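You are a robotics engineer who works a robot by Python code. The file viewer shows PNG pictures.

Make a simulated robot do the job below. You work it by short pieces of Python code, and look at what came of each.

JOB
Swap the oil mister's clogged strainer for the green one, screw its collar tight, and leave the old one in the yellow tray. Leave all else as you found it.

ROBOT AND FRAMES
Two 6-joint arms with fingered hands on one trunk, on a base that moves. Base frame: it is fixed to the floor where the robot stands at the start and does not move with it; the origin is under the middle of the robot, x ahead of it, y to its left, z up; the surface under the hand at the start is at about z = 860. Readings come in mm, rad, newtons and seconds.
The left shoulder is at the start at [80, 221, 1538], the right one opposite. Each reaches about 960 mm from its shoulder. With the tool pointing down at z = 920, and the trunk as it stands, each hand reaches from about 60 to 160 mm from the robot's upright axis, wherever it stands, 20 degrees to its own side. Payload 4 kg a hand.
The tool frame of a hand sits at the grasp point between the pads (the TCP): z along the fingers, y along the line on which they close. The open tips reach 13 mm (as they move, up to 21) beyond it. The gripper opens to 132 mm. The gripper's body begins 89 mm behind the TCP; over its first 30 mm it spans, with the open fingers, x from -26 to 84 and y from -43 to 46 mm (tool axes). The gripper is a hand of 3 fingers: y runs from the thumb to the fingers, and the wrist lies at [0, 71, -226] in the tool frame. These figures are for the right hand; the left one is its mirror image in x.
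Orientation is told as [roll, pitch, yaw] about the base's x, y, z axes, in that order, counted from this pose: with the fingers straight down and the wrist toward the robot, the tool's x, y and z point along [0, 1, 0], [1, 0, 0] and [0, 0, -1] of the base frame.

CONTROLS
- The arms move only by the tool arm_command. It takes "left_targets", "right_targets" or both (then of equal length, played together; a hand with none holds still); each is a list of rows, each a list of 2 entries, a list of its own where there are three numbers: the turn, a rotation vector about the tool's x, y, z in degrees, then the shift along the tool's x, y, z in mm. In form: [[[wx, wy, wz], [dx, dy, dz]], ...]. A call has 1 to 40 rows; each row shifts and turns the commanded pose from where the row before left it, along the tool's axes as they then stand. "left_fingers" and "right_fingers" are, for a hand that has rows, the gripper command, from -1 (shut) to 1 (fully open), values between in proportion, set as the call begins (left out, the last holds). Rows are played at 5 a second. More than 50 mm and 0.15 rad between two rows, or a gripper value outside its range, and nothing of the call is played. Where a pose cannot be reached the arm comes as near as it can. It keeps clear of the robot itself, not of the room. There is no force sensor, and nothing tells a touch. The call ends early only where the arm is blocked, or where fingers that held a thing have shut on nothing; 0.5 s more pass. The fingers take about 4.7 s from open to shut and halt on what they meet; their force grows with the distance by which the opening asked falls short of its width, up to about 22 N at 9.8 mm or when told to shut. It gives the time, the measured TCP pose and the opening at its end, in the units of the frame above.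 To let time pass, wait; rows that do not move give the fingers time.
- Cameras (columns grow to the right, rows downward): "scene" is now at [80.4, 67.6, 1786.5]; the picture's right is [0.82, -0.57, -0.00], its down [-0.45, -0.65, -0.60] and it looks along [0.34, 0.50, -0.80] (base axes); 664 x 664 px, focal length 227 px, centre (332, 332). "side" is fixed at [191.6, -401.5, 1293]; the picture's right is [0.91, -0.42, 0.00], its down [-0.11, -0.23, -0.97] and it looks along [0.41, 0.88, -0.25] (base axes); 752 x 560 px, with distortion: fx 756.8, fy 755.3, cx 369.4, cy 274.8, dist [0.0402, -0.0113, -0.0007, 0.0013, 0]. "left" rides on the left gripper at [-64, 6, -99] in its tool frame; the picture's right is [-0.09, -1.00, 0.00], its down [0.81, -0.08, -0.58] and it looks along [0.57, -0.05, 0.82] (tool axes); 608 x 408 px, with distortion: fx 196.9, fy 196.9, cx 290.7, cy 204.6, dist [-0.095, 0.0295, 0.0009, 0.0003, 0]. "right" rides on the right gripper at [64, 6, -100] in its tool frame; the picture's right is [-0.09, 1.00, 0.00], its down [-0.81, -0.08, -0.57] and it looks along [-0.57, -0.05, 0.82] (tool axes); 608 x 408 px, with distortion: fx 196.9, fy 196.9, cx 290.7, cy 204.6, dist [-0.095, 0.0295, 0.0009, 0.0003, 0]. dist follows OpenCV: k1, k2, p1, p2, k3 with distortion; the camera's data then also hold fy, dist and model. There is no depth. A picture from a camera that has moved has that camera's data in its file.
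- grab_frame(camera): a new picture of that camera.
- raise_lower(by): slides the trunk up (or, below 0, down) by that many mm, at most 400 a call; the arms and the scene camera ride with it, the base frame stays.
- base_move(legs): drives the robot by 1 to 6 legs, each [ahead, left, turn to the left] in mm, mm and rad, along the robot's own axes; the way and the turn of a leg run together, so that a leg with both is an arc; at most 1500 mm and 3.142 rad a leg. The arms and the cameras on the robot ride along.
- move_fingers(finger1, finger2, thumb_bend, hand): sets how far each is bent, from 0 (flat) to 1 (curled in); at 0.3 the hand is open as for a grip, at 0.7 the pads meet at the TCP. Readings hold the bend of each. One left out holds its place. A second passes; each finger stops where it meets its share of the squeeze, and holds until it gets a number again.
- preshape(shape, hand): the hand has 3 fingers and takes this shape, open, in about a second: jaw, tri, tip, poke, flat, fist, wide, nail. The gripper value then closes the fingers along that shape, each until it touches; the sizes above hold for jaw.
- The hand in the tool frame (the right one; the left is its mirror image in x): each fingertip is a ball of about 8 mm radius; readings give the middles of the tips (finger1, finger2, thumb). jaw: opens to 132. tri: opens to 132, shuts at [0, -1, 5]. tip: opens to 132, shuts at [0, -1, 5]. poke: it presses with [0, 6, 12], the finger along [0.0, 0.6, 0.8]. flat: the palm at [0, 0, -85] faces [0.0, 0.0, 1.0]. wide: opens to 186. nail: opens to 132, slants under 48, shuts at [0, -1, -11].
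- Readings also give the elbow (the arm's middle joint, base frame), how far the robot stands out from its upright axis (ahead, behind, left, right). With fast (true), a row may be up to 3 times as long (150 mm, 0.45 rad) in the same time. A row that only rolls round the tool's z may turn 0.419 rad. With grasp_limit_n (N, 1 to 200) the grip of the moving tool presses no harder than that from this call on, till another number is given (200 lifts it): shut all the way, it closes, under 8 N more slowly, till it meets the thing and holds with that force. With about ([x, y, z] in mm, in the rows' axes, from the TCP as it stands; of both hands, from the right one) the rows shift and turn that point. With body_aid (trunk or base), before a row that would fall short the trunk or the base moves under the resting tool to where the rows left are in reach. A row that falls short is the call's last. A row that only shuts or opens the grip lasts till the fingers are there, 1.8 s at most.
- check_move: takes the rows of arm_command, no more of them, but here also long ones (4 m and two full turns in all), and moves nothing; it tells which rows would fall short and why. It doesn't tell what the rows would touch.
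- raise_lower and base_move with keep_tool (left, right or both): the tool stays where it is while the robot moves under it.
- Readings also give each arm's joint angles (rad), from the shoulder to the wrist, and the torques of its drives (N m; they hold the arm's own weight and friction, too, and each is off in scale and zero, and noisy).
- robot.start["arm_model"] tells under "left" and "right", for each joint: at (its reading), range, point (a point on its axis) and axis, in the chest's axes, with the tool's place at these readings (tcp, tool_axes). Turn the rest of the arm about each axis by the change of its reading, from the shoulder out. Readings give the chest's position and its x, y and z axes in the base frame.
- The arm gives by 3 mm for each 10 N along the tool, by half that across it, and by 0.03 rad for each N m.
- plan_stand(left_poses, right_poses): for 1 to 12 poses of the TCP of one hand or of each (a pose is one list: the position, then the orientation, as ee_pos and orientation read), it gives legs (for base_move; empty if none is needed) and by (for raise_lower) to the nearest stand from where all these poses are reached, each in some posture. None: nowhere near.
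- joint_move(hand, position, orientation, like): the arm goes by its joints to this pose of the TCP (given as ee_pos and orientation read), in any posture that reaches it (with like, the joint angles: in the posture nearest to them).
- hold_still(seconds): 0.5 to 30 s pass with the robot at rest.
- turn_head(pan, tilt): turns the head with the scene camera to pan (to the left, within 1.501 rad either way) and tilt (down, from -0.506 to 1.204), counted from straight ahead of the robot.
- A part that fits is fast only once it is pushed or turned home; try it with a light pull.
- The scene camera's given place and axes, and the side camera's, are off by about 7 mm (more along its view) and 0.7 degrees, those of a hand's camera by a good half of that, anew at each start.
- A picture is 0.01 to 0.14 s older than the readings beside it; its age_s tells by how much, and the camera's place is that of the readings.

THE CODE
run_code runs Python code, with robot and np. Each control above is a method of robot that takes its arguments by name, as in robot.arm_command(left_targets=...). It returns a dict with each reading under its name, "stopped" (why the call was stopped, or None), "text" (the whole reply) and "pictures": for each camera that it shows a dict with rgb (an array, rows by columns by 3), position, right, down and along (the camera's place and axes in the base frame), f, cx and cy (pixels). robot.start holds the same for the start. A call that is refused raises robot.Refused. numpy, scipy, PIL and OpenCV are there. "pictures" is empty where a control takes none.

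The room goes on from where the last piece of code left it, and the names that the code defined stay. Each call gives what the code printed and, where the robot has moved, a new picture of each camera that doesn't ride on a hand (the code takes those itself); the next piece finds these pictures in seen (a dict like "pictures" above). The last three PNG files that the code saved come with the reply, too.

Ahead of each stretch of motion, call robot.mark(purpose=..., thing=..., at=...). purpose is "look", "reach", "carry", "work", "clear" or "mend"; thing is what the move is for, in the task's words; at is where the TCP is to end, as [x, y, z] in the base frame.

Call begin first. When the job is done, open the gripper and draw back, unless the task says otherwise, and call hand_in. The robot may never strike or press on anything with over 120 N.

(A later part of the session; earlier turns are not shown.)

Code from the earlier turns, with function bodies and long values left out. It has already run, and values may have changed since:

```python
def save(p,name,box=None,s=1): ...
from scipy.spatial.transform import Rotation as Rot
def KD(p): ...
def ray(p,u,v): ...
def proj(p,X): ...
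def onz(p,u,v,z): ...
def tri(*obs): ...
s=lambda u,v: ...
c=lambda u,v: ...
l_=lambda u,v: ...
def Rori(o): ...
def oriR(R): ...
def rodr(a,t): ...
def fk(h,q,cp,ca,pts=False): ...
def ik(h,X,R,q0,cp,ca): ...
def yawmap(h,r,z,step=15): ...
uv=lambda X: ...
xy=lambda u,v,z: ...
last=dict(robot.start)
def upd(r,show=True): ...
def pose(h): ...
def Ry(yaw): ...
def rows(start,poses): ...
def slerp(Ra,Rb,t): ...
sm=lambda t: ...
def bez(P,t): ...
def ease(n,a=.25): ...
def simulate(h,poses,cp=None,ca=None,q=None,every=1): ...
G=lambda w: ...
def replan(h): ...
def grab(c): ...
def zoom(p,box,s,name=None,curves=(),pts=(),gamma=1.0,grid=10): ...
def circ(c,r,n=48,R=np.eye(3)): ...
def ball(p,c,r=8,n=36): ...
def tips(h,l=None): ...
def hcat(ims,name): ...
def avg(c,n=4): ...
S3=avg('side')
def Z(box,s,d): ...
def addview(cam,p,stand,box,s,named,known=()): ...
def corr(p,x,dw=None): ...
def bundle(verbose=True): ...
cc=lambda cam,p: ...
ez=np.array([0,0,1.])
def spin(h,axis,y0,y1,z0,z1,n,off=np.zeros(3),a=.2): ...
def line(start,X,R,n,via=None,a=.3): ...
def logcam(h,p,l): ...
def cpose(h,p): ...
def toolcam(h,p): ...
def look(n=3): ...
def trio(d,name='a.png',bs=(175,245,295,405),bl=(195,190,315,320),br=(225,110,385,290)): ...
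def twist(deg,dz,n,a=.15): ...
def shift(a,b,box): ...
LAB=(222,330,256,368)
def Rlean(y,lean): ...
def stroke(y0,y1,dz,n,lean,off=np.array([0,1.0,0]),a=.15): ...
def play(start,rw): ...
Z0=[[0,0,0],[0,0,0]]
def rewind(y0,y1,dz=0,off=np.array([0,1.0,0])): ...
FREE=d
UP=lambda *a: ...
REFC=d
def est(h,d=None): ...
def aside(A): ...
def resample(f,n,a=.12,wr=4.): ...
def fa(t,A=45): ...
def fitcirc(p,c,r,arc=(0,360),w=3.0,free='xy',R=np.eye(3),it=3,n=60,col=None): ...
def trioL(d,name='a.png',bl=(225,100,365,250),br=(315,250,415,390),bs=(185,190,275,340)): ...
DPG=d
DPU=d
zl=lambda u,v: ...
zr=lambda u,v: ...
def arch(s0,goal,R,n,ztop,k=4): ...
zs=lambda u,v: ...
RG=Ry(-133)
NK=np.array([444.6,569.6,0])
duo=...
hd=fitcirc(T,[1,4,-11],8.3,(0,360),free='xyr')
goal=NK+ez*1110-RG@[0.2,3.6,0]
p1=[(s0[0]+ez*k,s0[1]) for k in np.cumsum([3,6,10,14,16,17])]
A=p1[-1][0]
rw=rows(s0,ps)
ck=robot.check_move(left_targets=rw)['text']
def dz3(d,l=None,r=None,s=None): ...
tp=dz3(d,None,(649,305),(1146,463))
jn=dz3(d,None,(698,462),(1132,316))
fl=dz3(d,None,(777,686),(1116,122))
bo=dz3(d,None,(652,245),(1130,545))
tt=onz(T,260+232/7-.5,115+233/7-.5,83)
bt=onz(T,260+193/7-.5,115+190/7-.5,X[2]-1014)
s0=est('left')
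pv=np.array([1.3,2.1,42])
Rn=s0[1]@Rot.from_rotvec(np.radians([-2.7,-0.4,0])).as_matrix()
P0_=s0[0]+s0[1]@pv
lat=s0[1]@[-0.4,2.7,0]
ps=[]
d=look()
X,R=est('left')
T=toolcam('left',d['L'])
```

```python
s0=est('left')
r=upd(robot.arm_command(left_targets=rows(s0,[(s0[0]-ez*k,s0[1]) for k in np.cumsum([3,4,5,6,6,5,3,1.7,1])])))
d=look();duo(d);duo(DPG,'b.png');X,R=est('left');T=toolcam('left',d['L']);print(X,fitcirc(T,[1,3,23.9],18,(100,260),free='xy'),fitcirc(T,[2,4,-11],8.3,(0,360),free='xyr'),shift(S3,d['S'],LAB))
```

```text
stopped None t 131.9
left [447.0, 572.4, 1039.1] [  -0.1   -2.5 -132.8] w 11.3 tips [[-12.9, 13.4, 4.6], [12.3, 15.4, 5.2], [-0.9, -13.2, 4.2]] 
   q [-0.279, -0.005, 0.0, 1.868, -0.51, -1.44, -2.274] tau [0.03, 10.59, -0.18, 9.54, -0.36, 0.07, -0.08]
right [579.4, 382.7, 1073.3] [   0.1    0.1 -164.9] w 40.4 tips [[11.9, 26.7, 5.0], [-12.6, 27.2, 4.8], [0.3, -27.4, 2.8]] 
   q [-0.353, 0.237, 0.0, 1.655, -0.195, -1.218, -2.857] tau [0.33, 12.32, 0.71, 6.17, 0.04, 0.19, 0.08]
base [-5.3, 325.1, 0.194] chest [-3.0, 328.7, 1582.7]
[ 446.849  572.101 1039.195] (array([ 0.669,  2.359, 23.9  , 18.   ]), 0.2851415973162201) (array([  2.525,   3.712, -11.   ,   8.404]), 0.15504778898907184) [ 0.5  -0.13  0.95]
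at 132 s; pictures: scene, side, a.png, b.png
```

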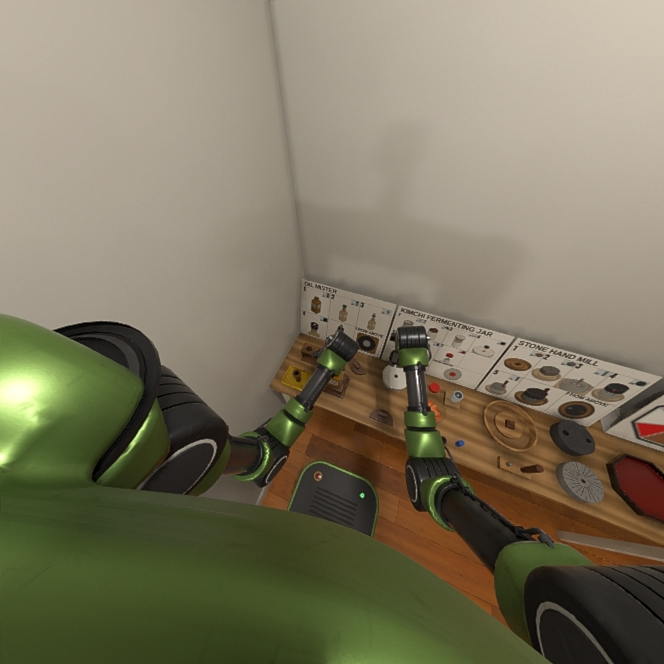

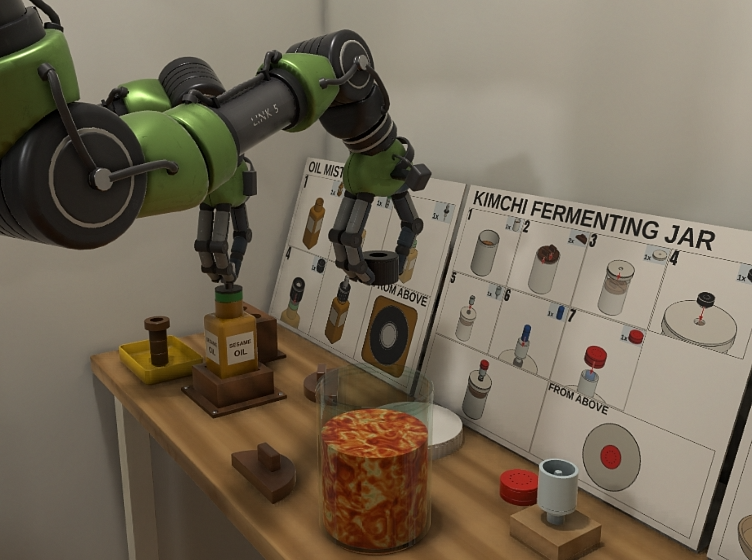

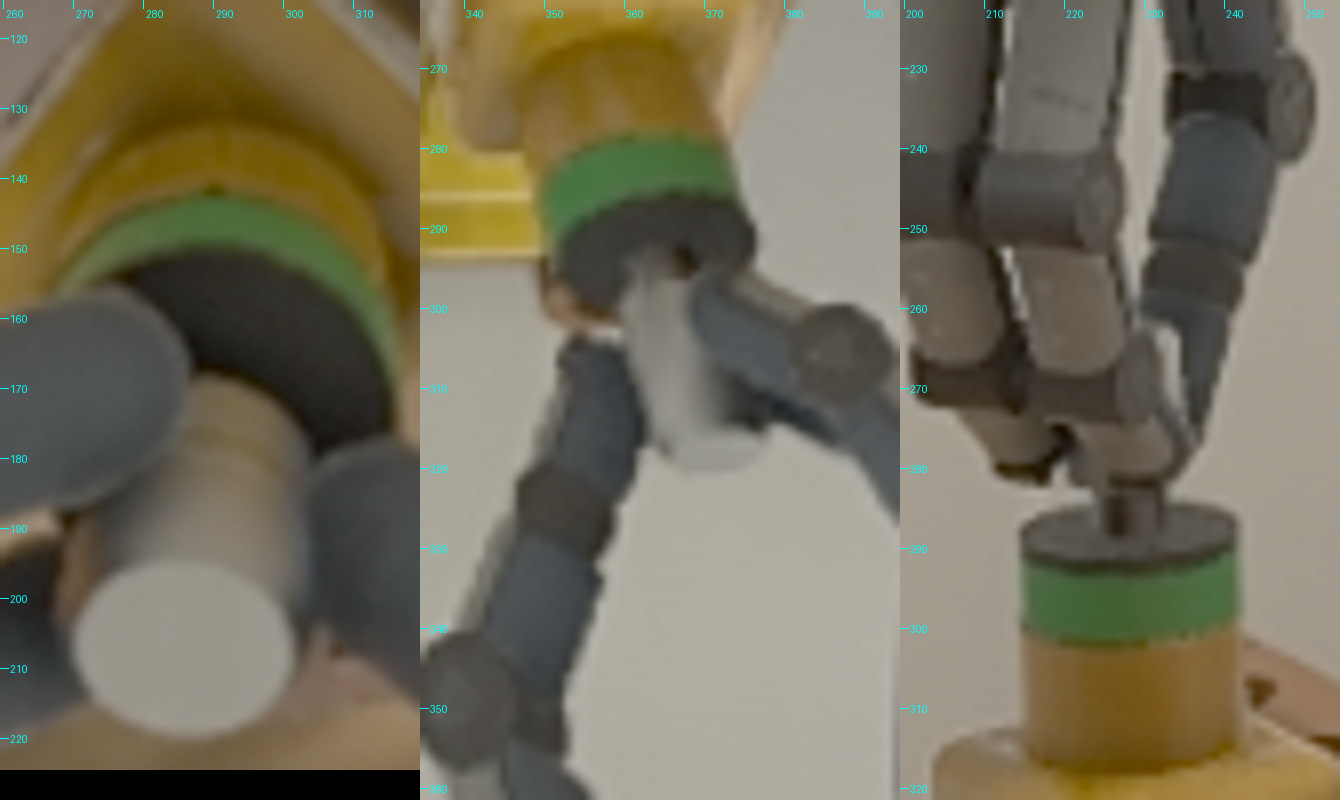

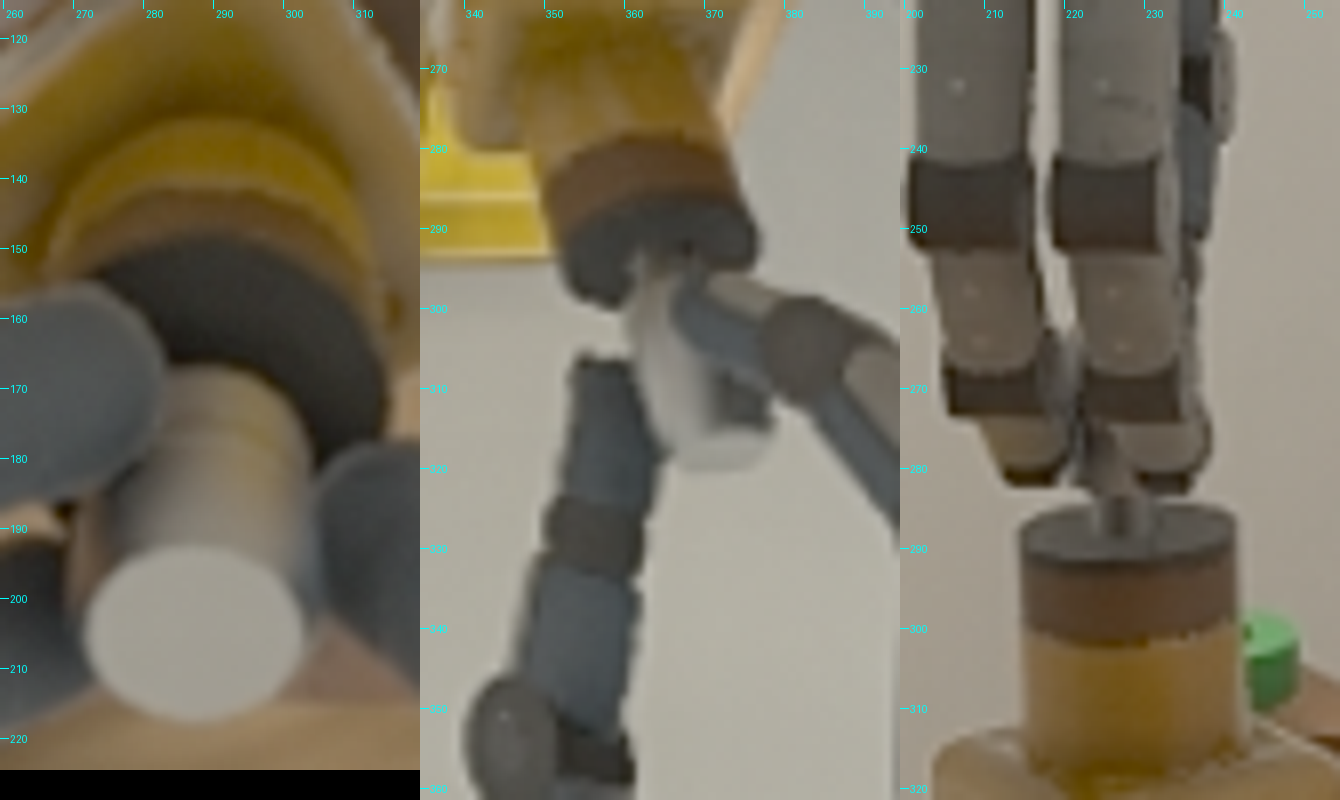

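```python
TR=toolcam('right',d['R']);cf=fitcirc(TR,[0,1.3,-16.3],23.3,(120,240),free='xy');ch=fitcirc(TR,[0,1.3,-16.3],10.7,free='xyr')
TRr=toolcam('right',REFC['R']);print(cf,ch,'\nref',fitcirc(TRr,[0,1.3,-16.3],23.3,(120,240),free='xy'),fitcirc(TRr,[0,1.3,-15.5],8.3,free='xyr',w=2))
robot.mark(purpose='clear',thing="oil mister's pump",at=[295,706,1091])
r=upd(robot.arm_command(left_targets=[Z0],left_fingers=G(36)),False);print(last['left_width'])
d=look();sl=est('left');sr=est('right')
WL=np.array([295,706,1091.]);RW=Ry(-117)
pl=resample(lambda t:(bez([sl[0],sl[0]+ez*55,sl[0]+ez*60,WL],t),slerp(sl[1],RW,sm(t*1.3-.3))),14,.25)
OFFC=np.array([0.0,1.4,0]);goal=np.array([444.6,569.6,1078])-Ry(220)@OFFC
pr=resample(lambda t:(bez([sr[0],(sr[0]+goal)/2+ez*25,goal+ez*22,goal],t),slerp(sr[1],Ry(220),np.clip(np.linalg.norm((bez([sr[0],(sr[0]+goal)/2,goal,goal],t)-sr[0])[:2])/np.linalg.norm((goal-sr[0])[:2]),0,1))),15,.25)
rl=rows(sl,pl+[pl[-1]]*8);rr=rows(sr,[sr]*7+pr)
ck=robot.check_move(left_targets=rl,right_targets=rr)['text'];print(ck)
if ck.startswith('every row') and last['left_width']>28:
    robot.mark(purpose='carry',thing="oil mister's collar",at=[445,570,1009])
    r=upd(robot.arm_command(left_targets=rl,right_targets=rr,left_fingers=G(50)))
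    d=look();print(est('right')[0],goal);trio(d,bs=(175,205,295,365),bl=(195,220,315,350))
```

```text
(array([ -2.846,   0.188, -16.3  ,  23.3  ]), 0.14061272674336547) (array([ -2.107,   0.473, -16.3  ,  11.246]), 0.24478430436901782) 
ref (array([ -3.058,   0.592, -16.3  ,  23.3  ]), 0.1681758391798585) (array([ -1.496,   0.592, -15.5  ,   8.417]), 0.15055946582473298)
37.0
every row is in reach
left fingertips at the last pose, as now bent (base frame): [[272.0, 689.0, 1086.0], [294.0, 678.0, 1086.0], [307.0, 731.0, 1087.0]]
right fingertips at the last pose, as now bent (base frame): [[433.0, 544.0, 1072.0], [418.0, 562.0, 1072.0], [468.0, 588.0, 1074.0]]
stopped None t 138.5
left [294.9, 705.7, 1092.9] [  -0.1   -0.2 -117.3] w 50.4 tips [[-12.8, 32.9, 5.1], [12.2, 32.9, 5.3], [-0.4, -34.7, 4.4]] 
   q [0.157, -0.321, 0.0, 2.307, -0.454, -1.449, -2.468] tau [0.59, 3.94, -0.56, 9.24, -0.39, 0.25, -0.16]
right [446.6, 570.8, 1076.7] [  -0.5   -0.2 -139.9] w 40.2 tips [[11.9, 26.7, 5.0], [-11.5, 27.9, 5.1], [0.3, -27.4, 2.8]] 
   q [-0.768, 0.3, 0.0, 1.58, -0.173, -1.204, -2.871] tau [0.6, 14.13, 1.36, 4.91, 0.13, 0.26, -0.08]
base [-5.3, 325.1, 0.194] chest [-3.1, 328.8, 1581.8]
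[ 446.69   570.356 1077.041] [ 445.672  570.5   1078.   ]
at 139 s; pictures: scene, side, a.png
```

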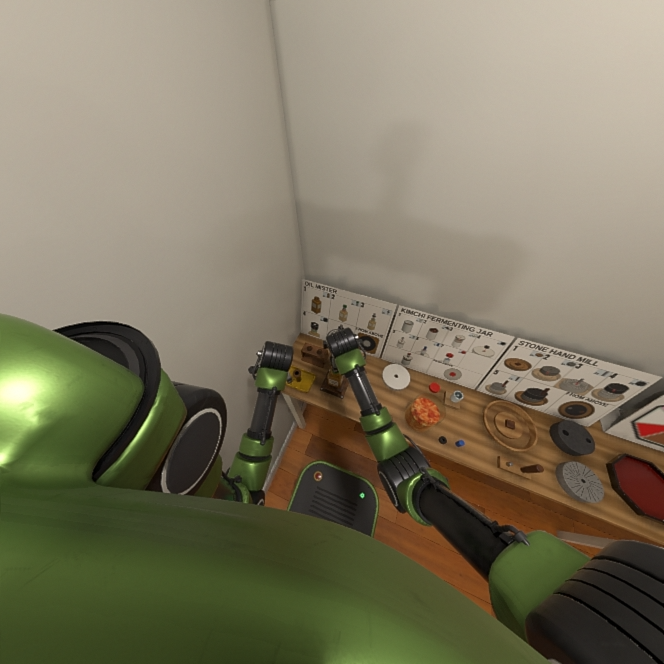

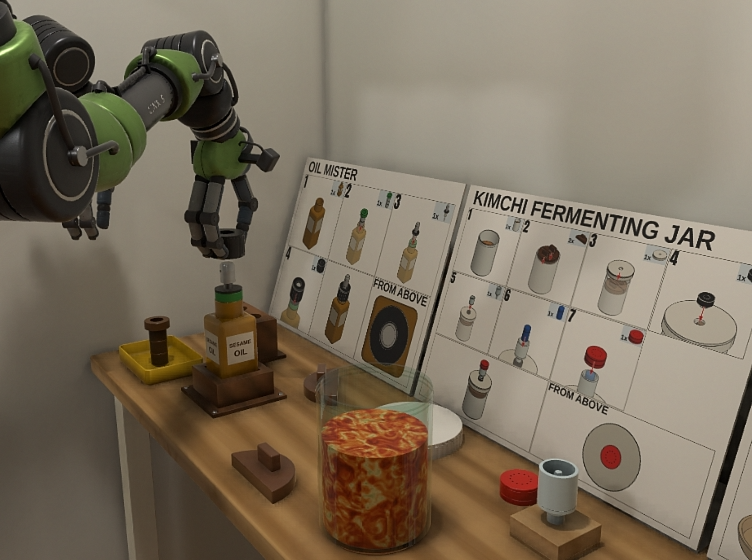

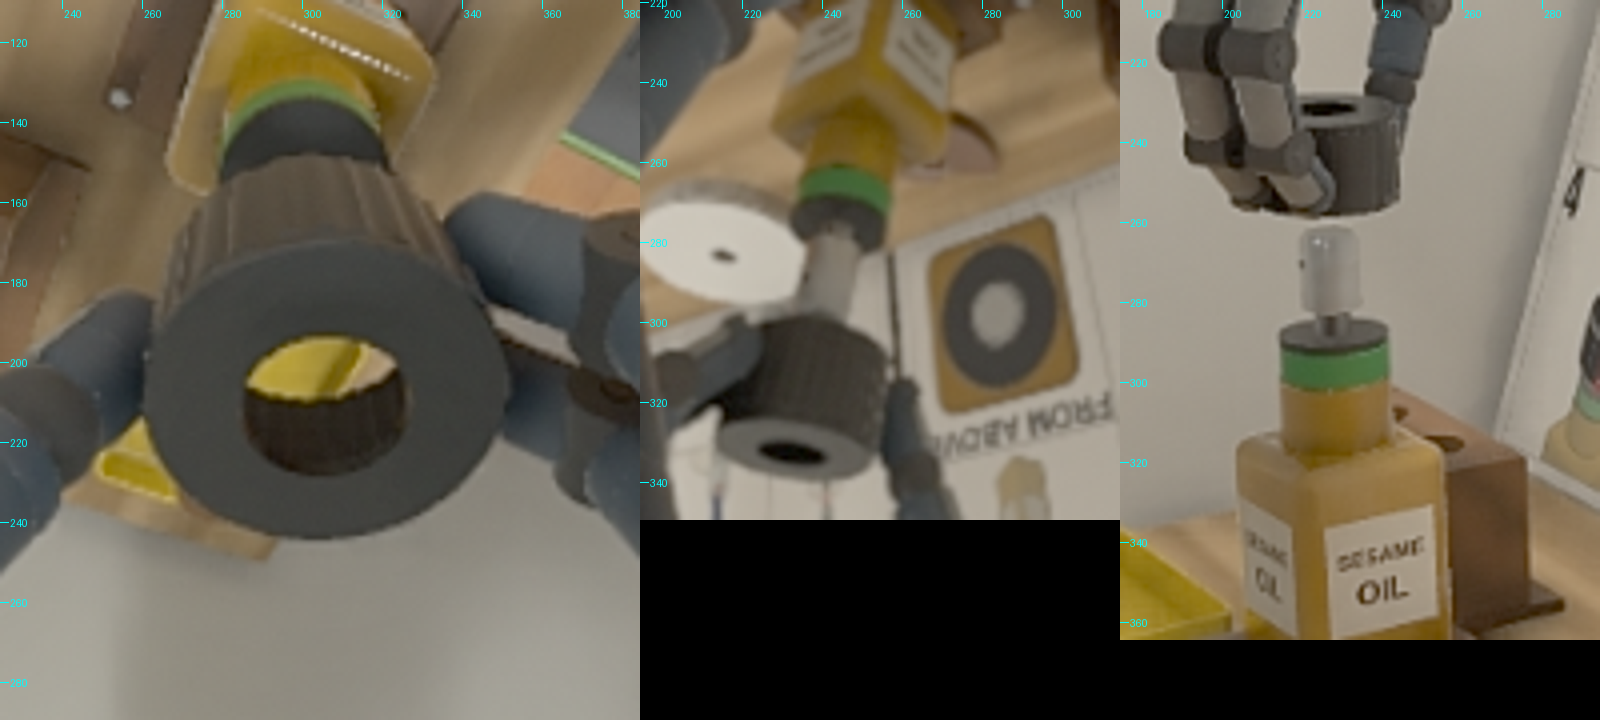

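```python
X,R=est('right');TR=toolcam('right',d['R'])
for nm,dd in(('now',d),('ref',REFC)):
    T_=toolcam('right',dd['R']);print(nm,fitcirc(T_,[-.5,1,-14],23.3,(0,360),free='xyz',w=4,n=120),fitcirc(T_,[-.5,1,-14],11.4,(0,360),free='xyr',w=2.5))
print('pump flange',fitcirc(TR,[0,1,X[2]-1016.6],18.2,(-70,70),free='xy',w=2))
Ll=cc('left',d['L']);Ss=cc('side',d['S'])
hl=tri((Ll,195+(792-640)/4-.5,220+452/4-.5),(Ss,175+(1329-1120)/4-.5,205+107/4-.5));fl=tri((Ll,195+(838-640)/4-.5,220+228/4-.5),(Ss,175+(1334-1120)/4-.5,205+334/4-.5))
print(hl,fl,R.T@(hl[0]-X))
ax=np.r_[fl[0][:2],0]
cv_=[(circ(ax+ez*1016.3,18.2),'red'),(circ(ax+ez*hl[0][2],23.3),'red'),(circ(ax+ez*(hl[0][2]-30.5),23.3),'yellow'),(circ(ax+ez*hl[0][2],11.3,24),'red'),(circ(ax+ez*1051,9.3,24),'red')]
hcat([zoom(Ll,(205,250,275,345),9,curves=cv_,gamma=.55),zoom(Ss,(195,220,260,315),9,curves=cv_,gamma=.6)],'a.png')
```

```text
now (array([  0.547,   0.636, -19.245,  23.3  ]), 0.30405992182815617) (array([ -2.907,   0.773, -14.   ,  11.307]), 0.3110699950898585)
ref (array([ -0.372,   0.793, -18.858,  23.3  ]), 0.2883571708479498) (array([ -0.178,   1.254, -14.   ,  10.713]), 0.8859468121678942)
pump flange (array([-0.103,  1.433, 60.441, 18.2  ]), 0.08028720885088804)
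(array([ 446.633,  567.158, 1094.004]), [0.1, 0.1]) (array([ 444.736,  567.61 , 1016.532]), [0.2, 0.2]) [  2.253   2.152 -16.978]
at 139 s; pictures: a.png
```

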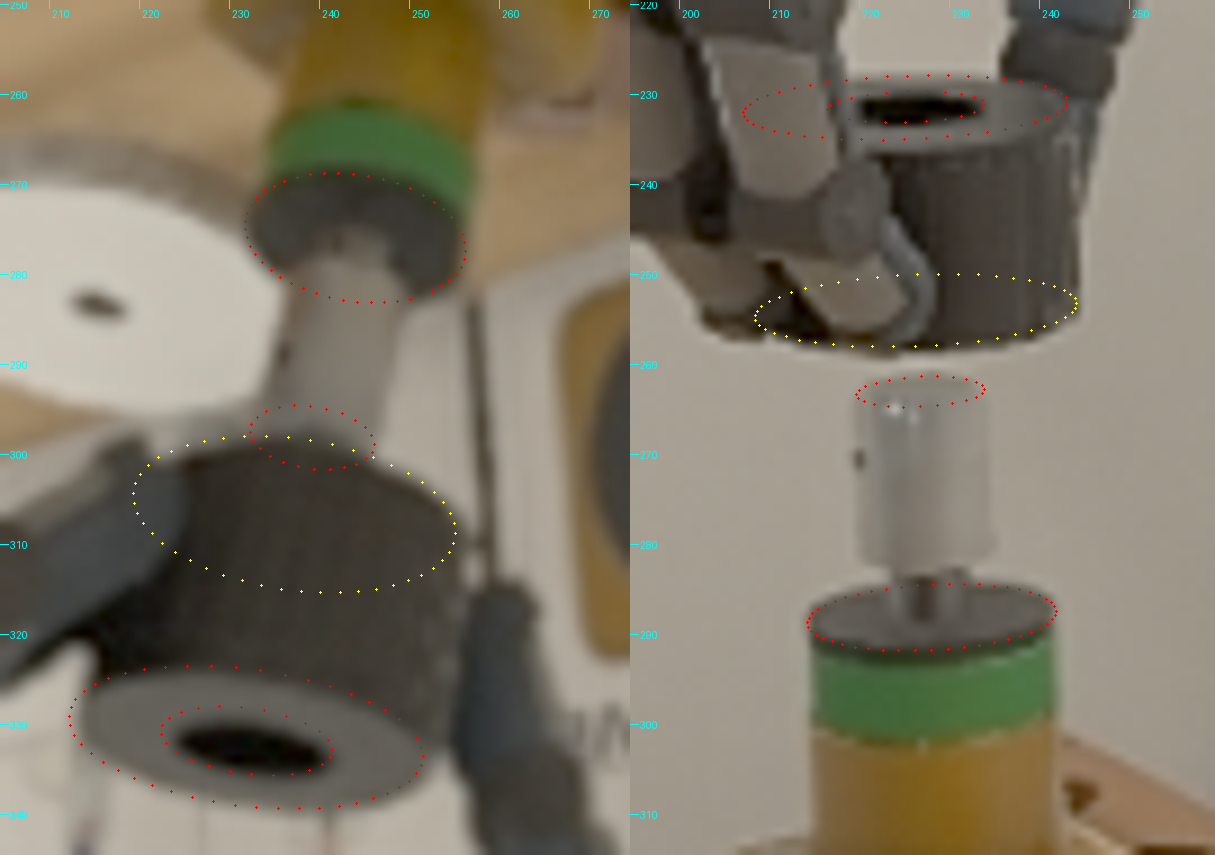

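```python
s0=est('right');goal=np.r_[s0[0][:2]+[-0.7,-0.1],1039]
r=upd(robot.arm_command(right_targets=rows(s0,line(s0,goal,Ry(220),6)),grasp_limit_n=200))
d=look();print(est('right')[0]);trio(d,bs=(175,225,295,385),bl=(195,220,315,350));TR=toolcam('right',d['R'])
print(fitcirc(TR,[0,1,-19],23.3,(0,360),free='xy',w=3,n=120),fitcirc(TRr,[0,1,-19],23.3,(0,360),free='xy',w=3,n=120),fitcirc(TRr,[0,1,-18.3],8.3,free='xy',w=2))
zn=-18.3+est('right')[0][2]-1035.3;print(fitcirc(TR,[0,1,zn],8.3,(80,280),free='xy',w=3))
```

```text
stopped None t 140.2
left [294.9, 705.7, 1092.9] [  -0.1   -0.2 -117.3] w 50.4 tips [[-12.8, 32.9, 5.1], [12.2, 32.9, 5.3], [-0.4, -34.7, 4.4]] 
   q [0.157, -0.321, 0.0, 2.307, -0.454, -1.449, -2.468] tau [0.28, 3.7, -0.69, 9.61, -0.31, 0.28, -0.15]
right [446.4, 570.1, 1038.8] [   0.2    0.  -139.9] w 40.2 tips [[11.9, 26.7, 5.0], [-11.5, 27.9, 5.1], [0.3, -27.4, 2.8]] 
   q [-0.775, 0.284, 0.0, 1.491, -0.195, -1.101, -2.847] tau [-0.21, 13.41, 0.62, 5.97, 0.1, 0.45, -0.05]
base [-5.3, 325.1, 0.194] chest [-3.1, 328.8, 1581.8]
[ 446.346  570.042 1039.094]
(array([  0.359,   0.621, -19.   ,  23.3  ]), 0.3648195067987287) (array([ -0.303,   0.809, -19.   ,  23.3  ]), 0.33532949761681285) (array([  0.607,   0.507, -18.3  ,   8.3  ]), 0.291040063612812)
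(array([ -0.189,   1.113, -14.506,   8.3  ]), 0.21343455426699043)
at 140 s; pictures: scene, side, a.png
```

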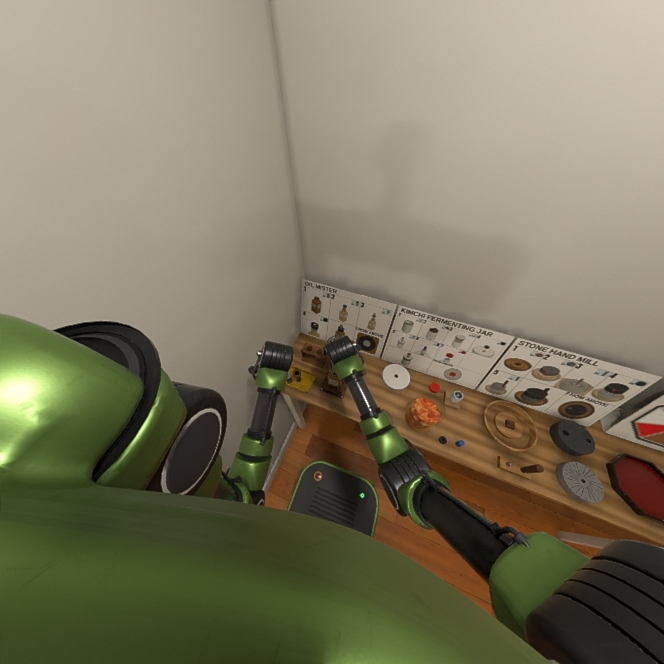

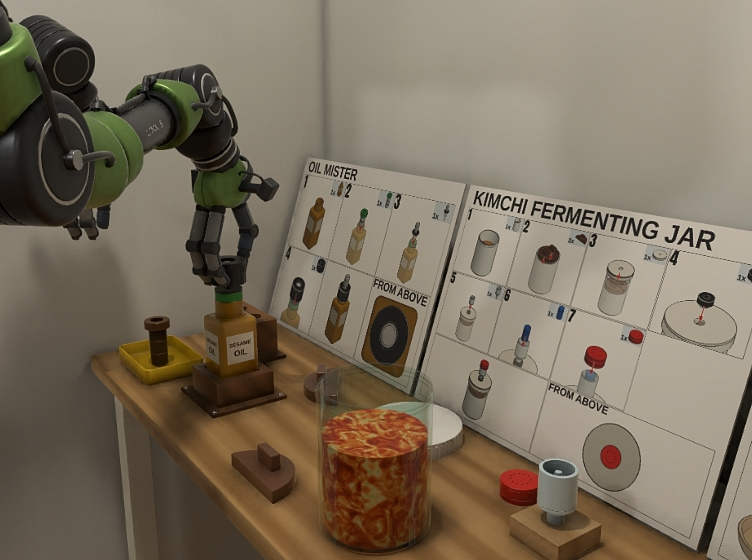

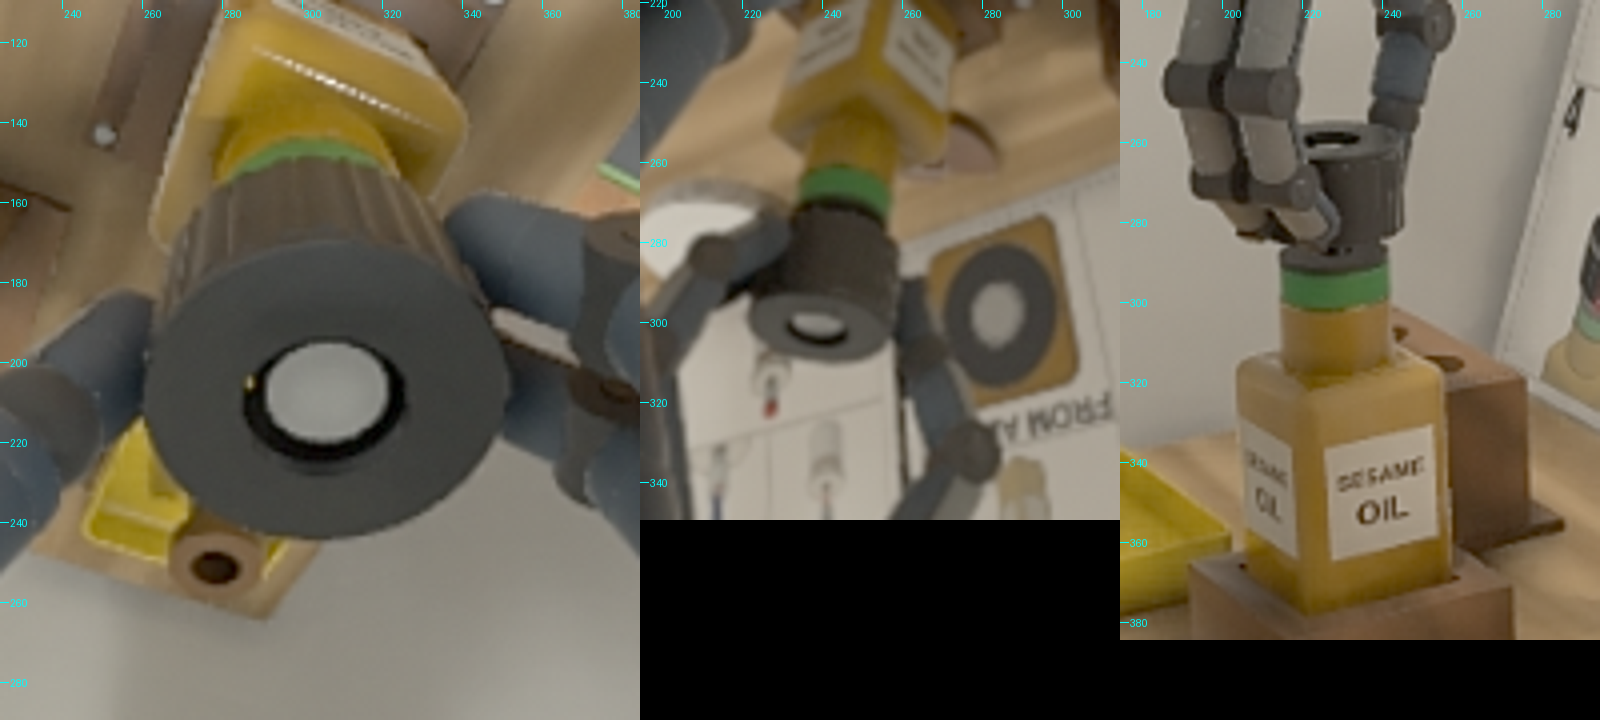

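```python
rw=UP(-2,-4,-5,-5,-5,-4,-3,-1.7,-1);rw[0][1][:2]=[-.4,.35]
r=upd(robot.arm_command(right_targets=rw))
d=look();print(est('right')[0]);trio(d);TR=toolcam('right',d['R'])
def rel(d):
    T_=toolcam('right',d['R']);z=est('right',d)[0][2]
    return fitcirc(T_,[0,1,-17],23.3,(0,360),free='xyz',w=5,n=120)[0],fitcirc(T_,[0,1,z-1053.6],8.3,(0,360),free='xyz',w=4)[0]
print(rel(d),rel(FREE),shift(S3,d['S'],LAB),sep='\n')
```

```text
stopped None t 142.4
left [294.8, 705.8, 1092.9] [  -0.1   -0.2 -117.2] w 50.4 tips [[-12.8, 32.9, 5.1], [12.2, 32.9, 5.3], [-0.4, -34.7, 4.4]] 
   q [0.157, -0.321, 0.0, 2.307, -0.454, -1.449, -2.468] tau [0.29, 3.84, -0.7, 9.33, -0.37, 0.3, -0.15]
right [446.9, 570.1, 1009.3] [   0.2    0.  -140. ] w 40.3 tips [[11.9, 26.7, 5.0], [-12.2, 26.6, 4.9], [0.3, -27.4, 2.8]] 
   q [-0.773, 0.278, 0.0, 1.412, -0.204, -1.018, -2.827] tau [-0.27, 11.96, 1.25, 6.34, 0.12, -0.05, 0.0]
base [-5.3, 325.1, 0.194] chest [-3.3, 329.0, 1581.8]
[ 446.627  569.7   1009.379]
(array([  0.136,   0.358, -18.959,  23.3  ]), array([ -2.198,   0.281, -42.768,   8.3  ]))
(array([  0.869,   0.771, -19.784,  23.3  ]), array([ -3.136,   0.989, -38.219,   8.3  ]))
[ 0.66 -0.21  0.95]
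at 142 s; pictures: scene, side, a.png
```

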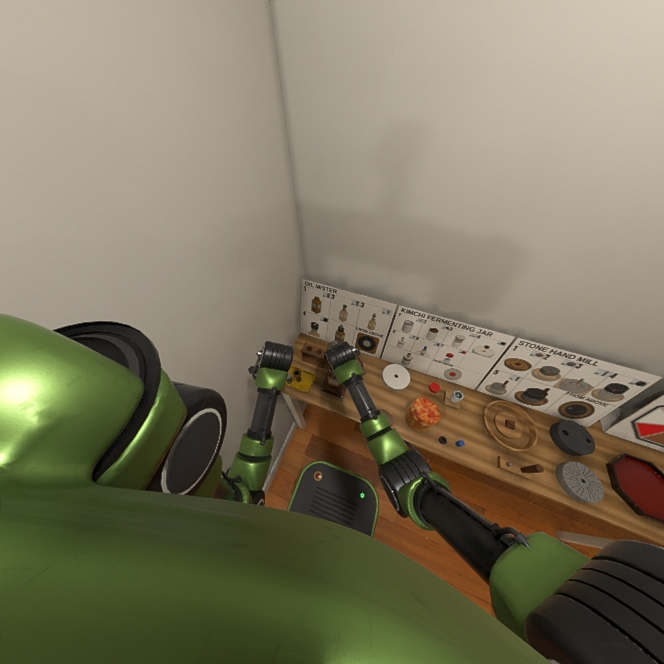

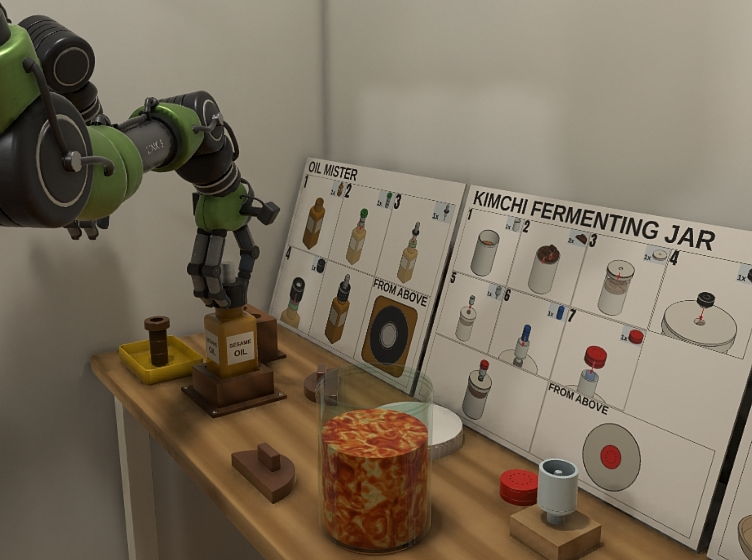

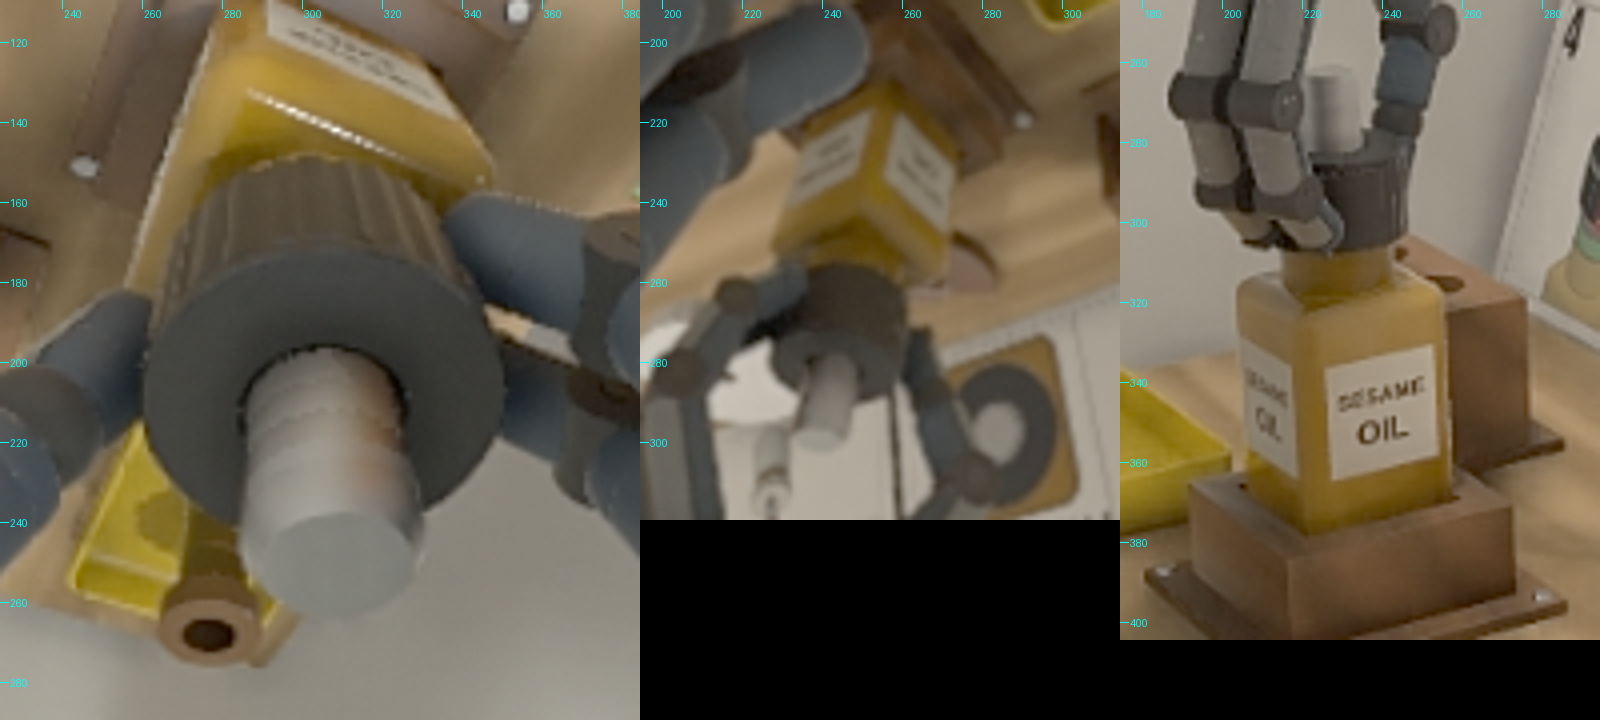

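```python
def stroke2(y0,y1,dX,n,lean,off=np.array([0,.7,0])):
    P=lambda t:(lambda R:(np.array(dX)*t-R@off,R))(Rlean(y0+(y1-y0)*t,lean))
    return rows(P(0),[P(t) for t in np.arange(1,n+1)/n])
for lean in (1.4,1.8,1.0,2.2):
    rw=stroke2(220,-114,[-.8,0,-3.2],40,lean);ck=robot.check_move(right_targets=rw)['text'];print(lean,max(np.linalg.norm(a) for a,b in rw),ck[:120])
    if ck.startswith('every row'):break
if ck.startswith('every row'):
    robot.mark(purpose='work',thing="oil mister's collar",at=[445,570,1006])
    dS=d;r=upd(robot.arm_command(right_targets=rw))
    d=look();print(est('right')[0]);trio(d);print(rel(d),shift(S3,d['S'],LAB),sep='\n')
```

```text
1.4 8.36298884750529 every row is in reach
right fingertips at the last pose, as now bent (base frame): [[445.0, 540.0, 999.0], [423.0, 550.0
stopped None t 151.1
left [294.7, 705.5, 1093.1] [  -0.1   -0.2 -117.3] w 50.4 tips [[-12.8, 32.9, 5.1], [12.2, 32.9, 5.3], [-0.4, -34.7, 4.4]] 
   q [0.157, -0.321, 0.0, 2.307, -0.454, -1.449, -2.468] tau [0.5, 4.15, -0.46, 9.84, -0.38, 0.27, -0.13]
right [445.9, 570.3, 1006.2] [   0.3   -0.1 -114.1] w 40.8 tips [[11.9, 26.7, 5.0], [-12.2, 26.6, 4.9], [0.3, -27.4, 2.8]] 
   q [-0.709, 0.279, 0.0, 1.401, 0.183, -1.005, 2.85] tau [-1.13, 11.65, 2.06, 4.77, 0.04, 0.37, 0.0]
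base [-5.3, 325.1, 0.194] chest [-4.9, 328.5, 1581.2]
[ 445.806  570.059 1006.963]
(array([ -0.138,   0.374, -19.2  ,  23.3  ]), array([ -3.154,   0.702, -45.07 ,   8.3  ]))
[-0.32  0.13  0.97]
at 151 s; pictures: scene, side, a.png
```

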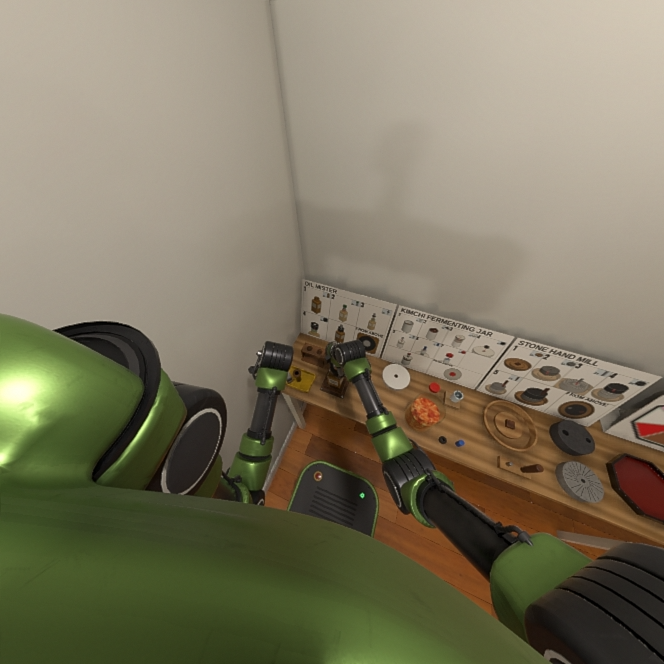

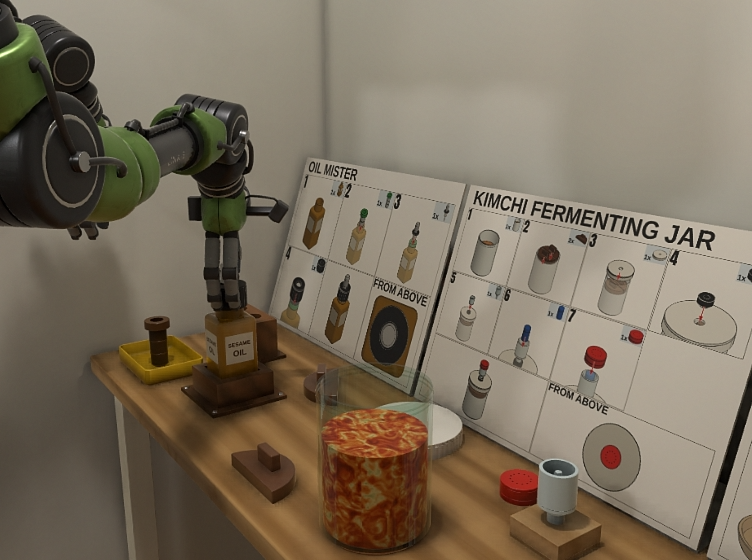

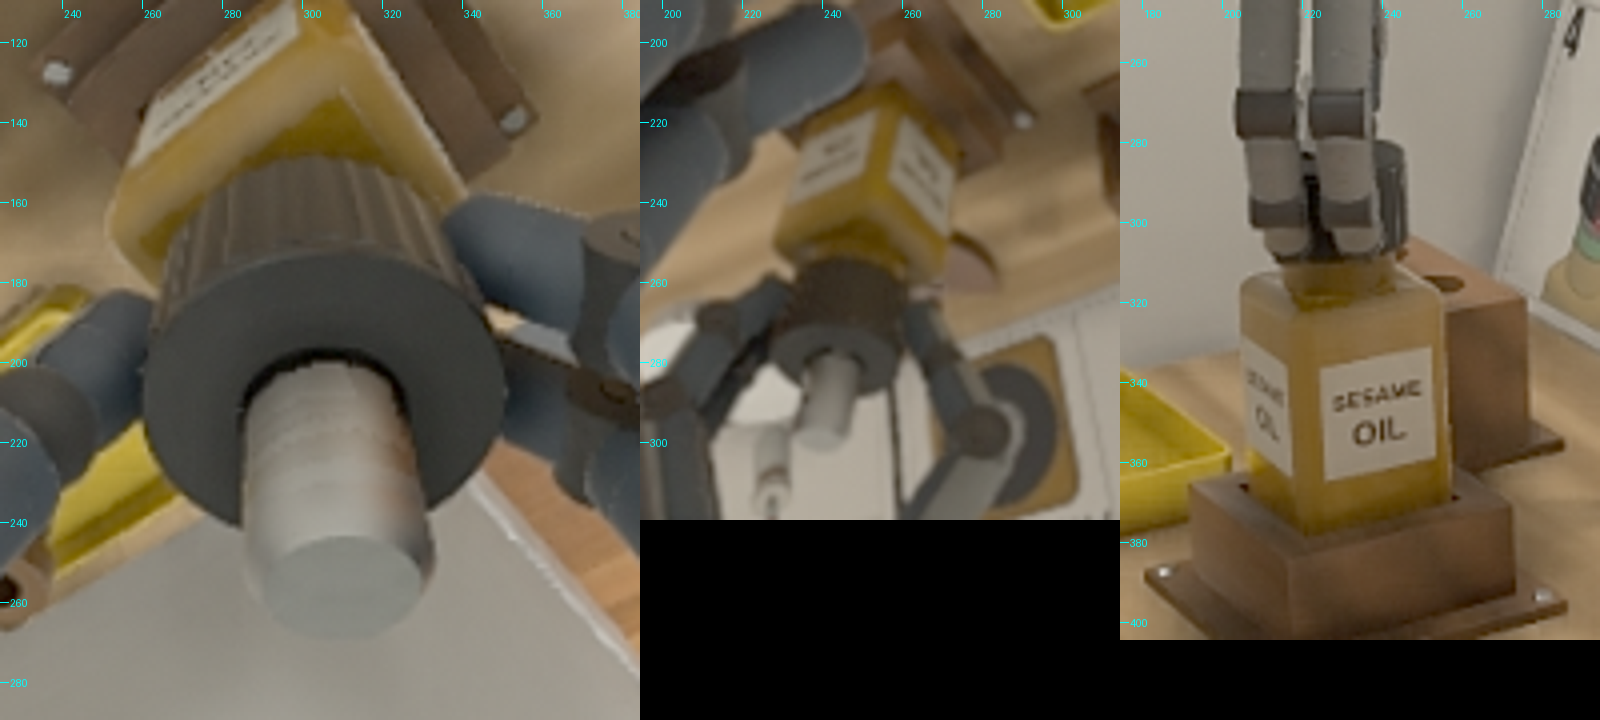

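```python
rw=rewind(-114,220,off=np.array([0,.7,0]));rw[0][1]=[0,0,-3.0]
ck=robot.check_move(right_targets=rw)['text'];print(ck[:150])
if ck.startswith('every row'):
    r=upd(robot.arm_command(right_targets=[Z0]+rw,right_fingers=G(60)),False)
    d=look();trio(d,'b.png');c_=rel(d);print(r['stopped'],est('right')[0],c_,shift(S3,d['S'],LAB))
    if r['stopped'] is None and abs(c_[0][1]-.6)<2:
        r=upd(robot.arm_command(right_targets=[[[0,0,0],[0,float(np.clip(c_[0][1]-.6,-1,1)),0]],Z0,Z0,Z0],right_fingers=-1),False);print(last['right_width'],last['right_fingertips'])
        dG=look(2)
        for lean in (1.4,1.8,1.0,2.2):
            rw=stroke2(220,-114,[0,0,-2.8],40,lean);ck=robot.check_move(right_targets=rw)['text'];print(lean,ck[:60])
            if ck.startswith('every row'):break
        if ck.startswith('every row'):
            r=upd(robot.arm_command(right_targets=rw))
            d=look();print(est('right')[0]);trio(d);print(rel(d),shift(S3,d['S'],LAB),sep='\n')
```

```text
every row is in reach
right fingertips at the last pose, as now bent (base frame): [[432.0, 543.0, 1002.0], [417.0, 562.0, 1002.0], [467.0, 588.0, 100
None [ 445.529  570.726 1007.625] (array([  1.501,   1.316, -17.875,  23.3  ]), array([ -1.145,   1.171, -43.952,   8.3  ])) [-0.29  0.15  0.95]
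40.6 [[11.9, 27.7, 4.6], [-12.5, 28.0, 4.9], [-0.3, -27.4, 3.2]]
1.4 every row is in reach
right fingertips at the last pose, as 
stopped None t 169.0
left [294.7, 705.8, 1092.9] [  -0.1   -0.2 -117.3] w 50.4 tips [[-12.8, 32.9, 5.1], [12.2, 32.9, 5.3], [-0.4, -34.7, 4.4]] 
   q [0.157, -0.321, 0.0, 2.309, -0.454, -1.45, -2.468] tau [0.69, 4.09, -1.13, 9.58, -0.29, 0.24, -0.14]
right [444.5, 570.7, 1003.9] [   0.2   -0.2 -114.2] w 40.6 tips [[12.4, 26.7, 3.6], [-12.5, 28.0, 4.9], [-1.0, -28.0, 3.7]] 
   q [-0.71, 0.279, 0.0, 1.396, 0.183, -1.002, 2.85] tau [-0.29, 11.54, 1.19, 5.51, -0.24, 0.19, -0.21]
base [-5.3, 325.1, 0.194] chest [-4.8, 328.0, 1582.0]
[ 444.892  570.715 1003.822]
(array([  0.663,   1.   , -19.45 ,  23.3  ]), array([ -2.071,   1.195, -47.79 ,   8.3  ]))
[-0.31  0.14  0.96]
at 169 s; pictures: scene, side, b.png, a.png
```

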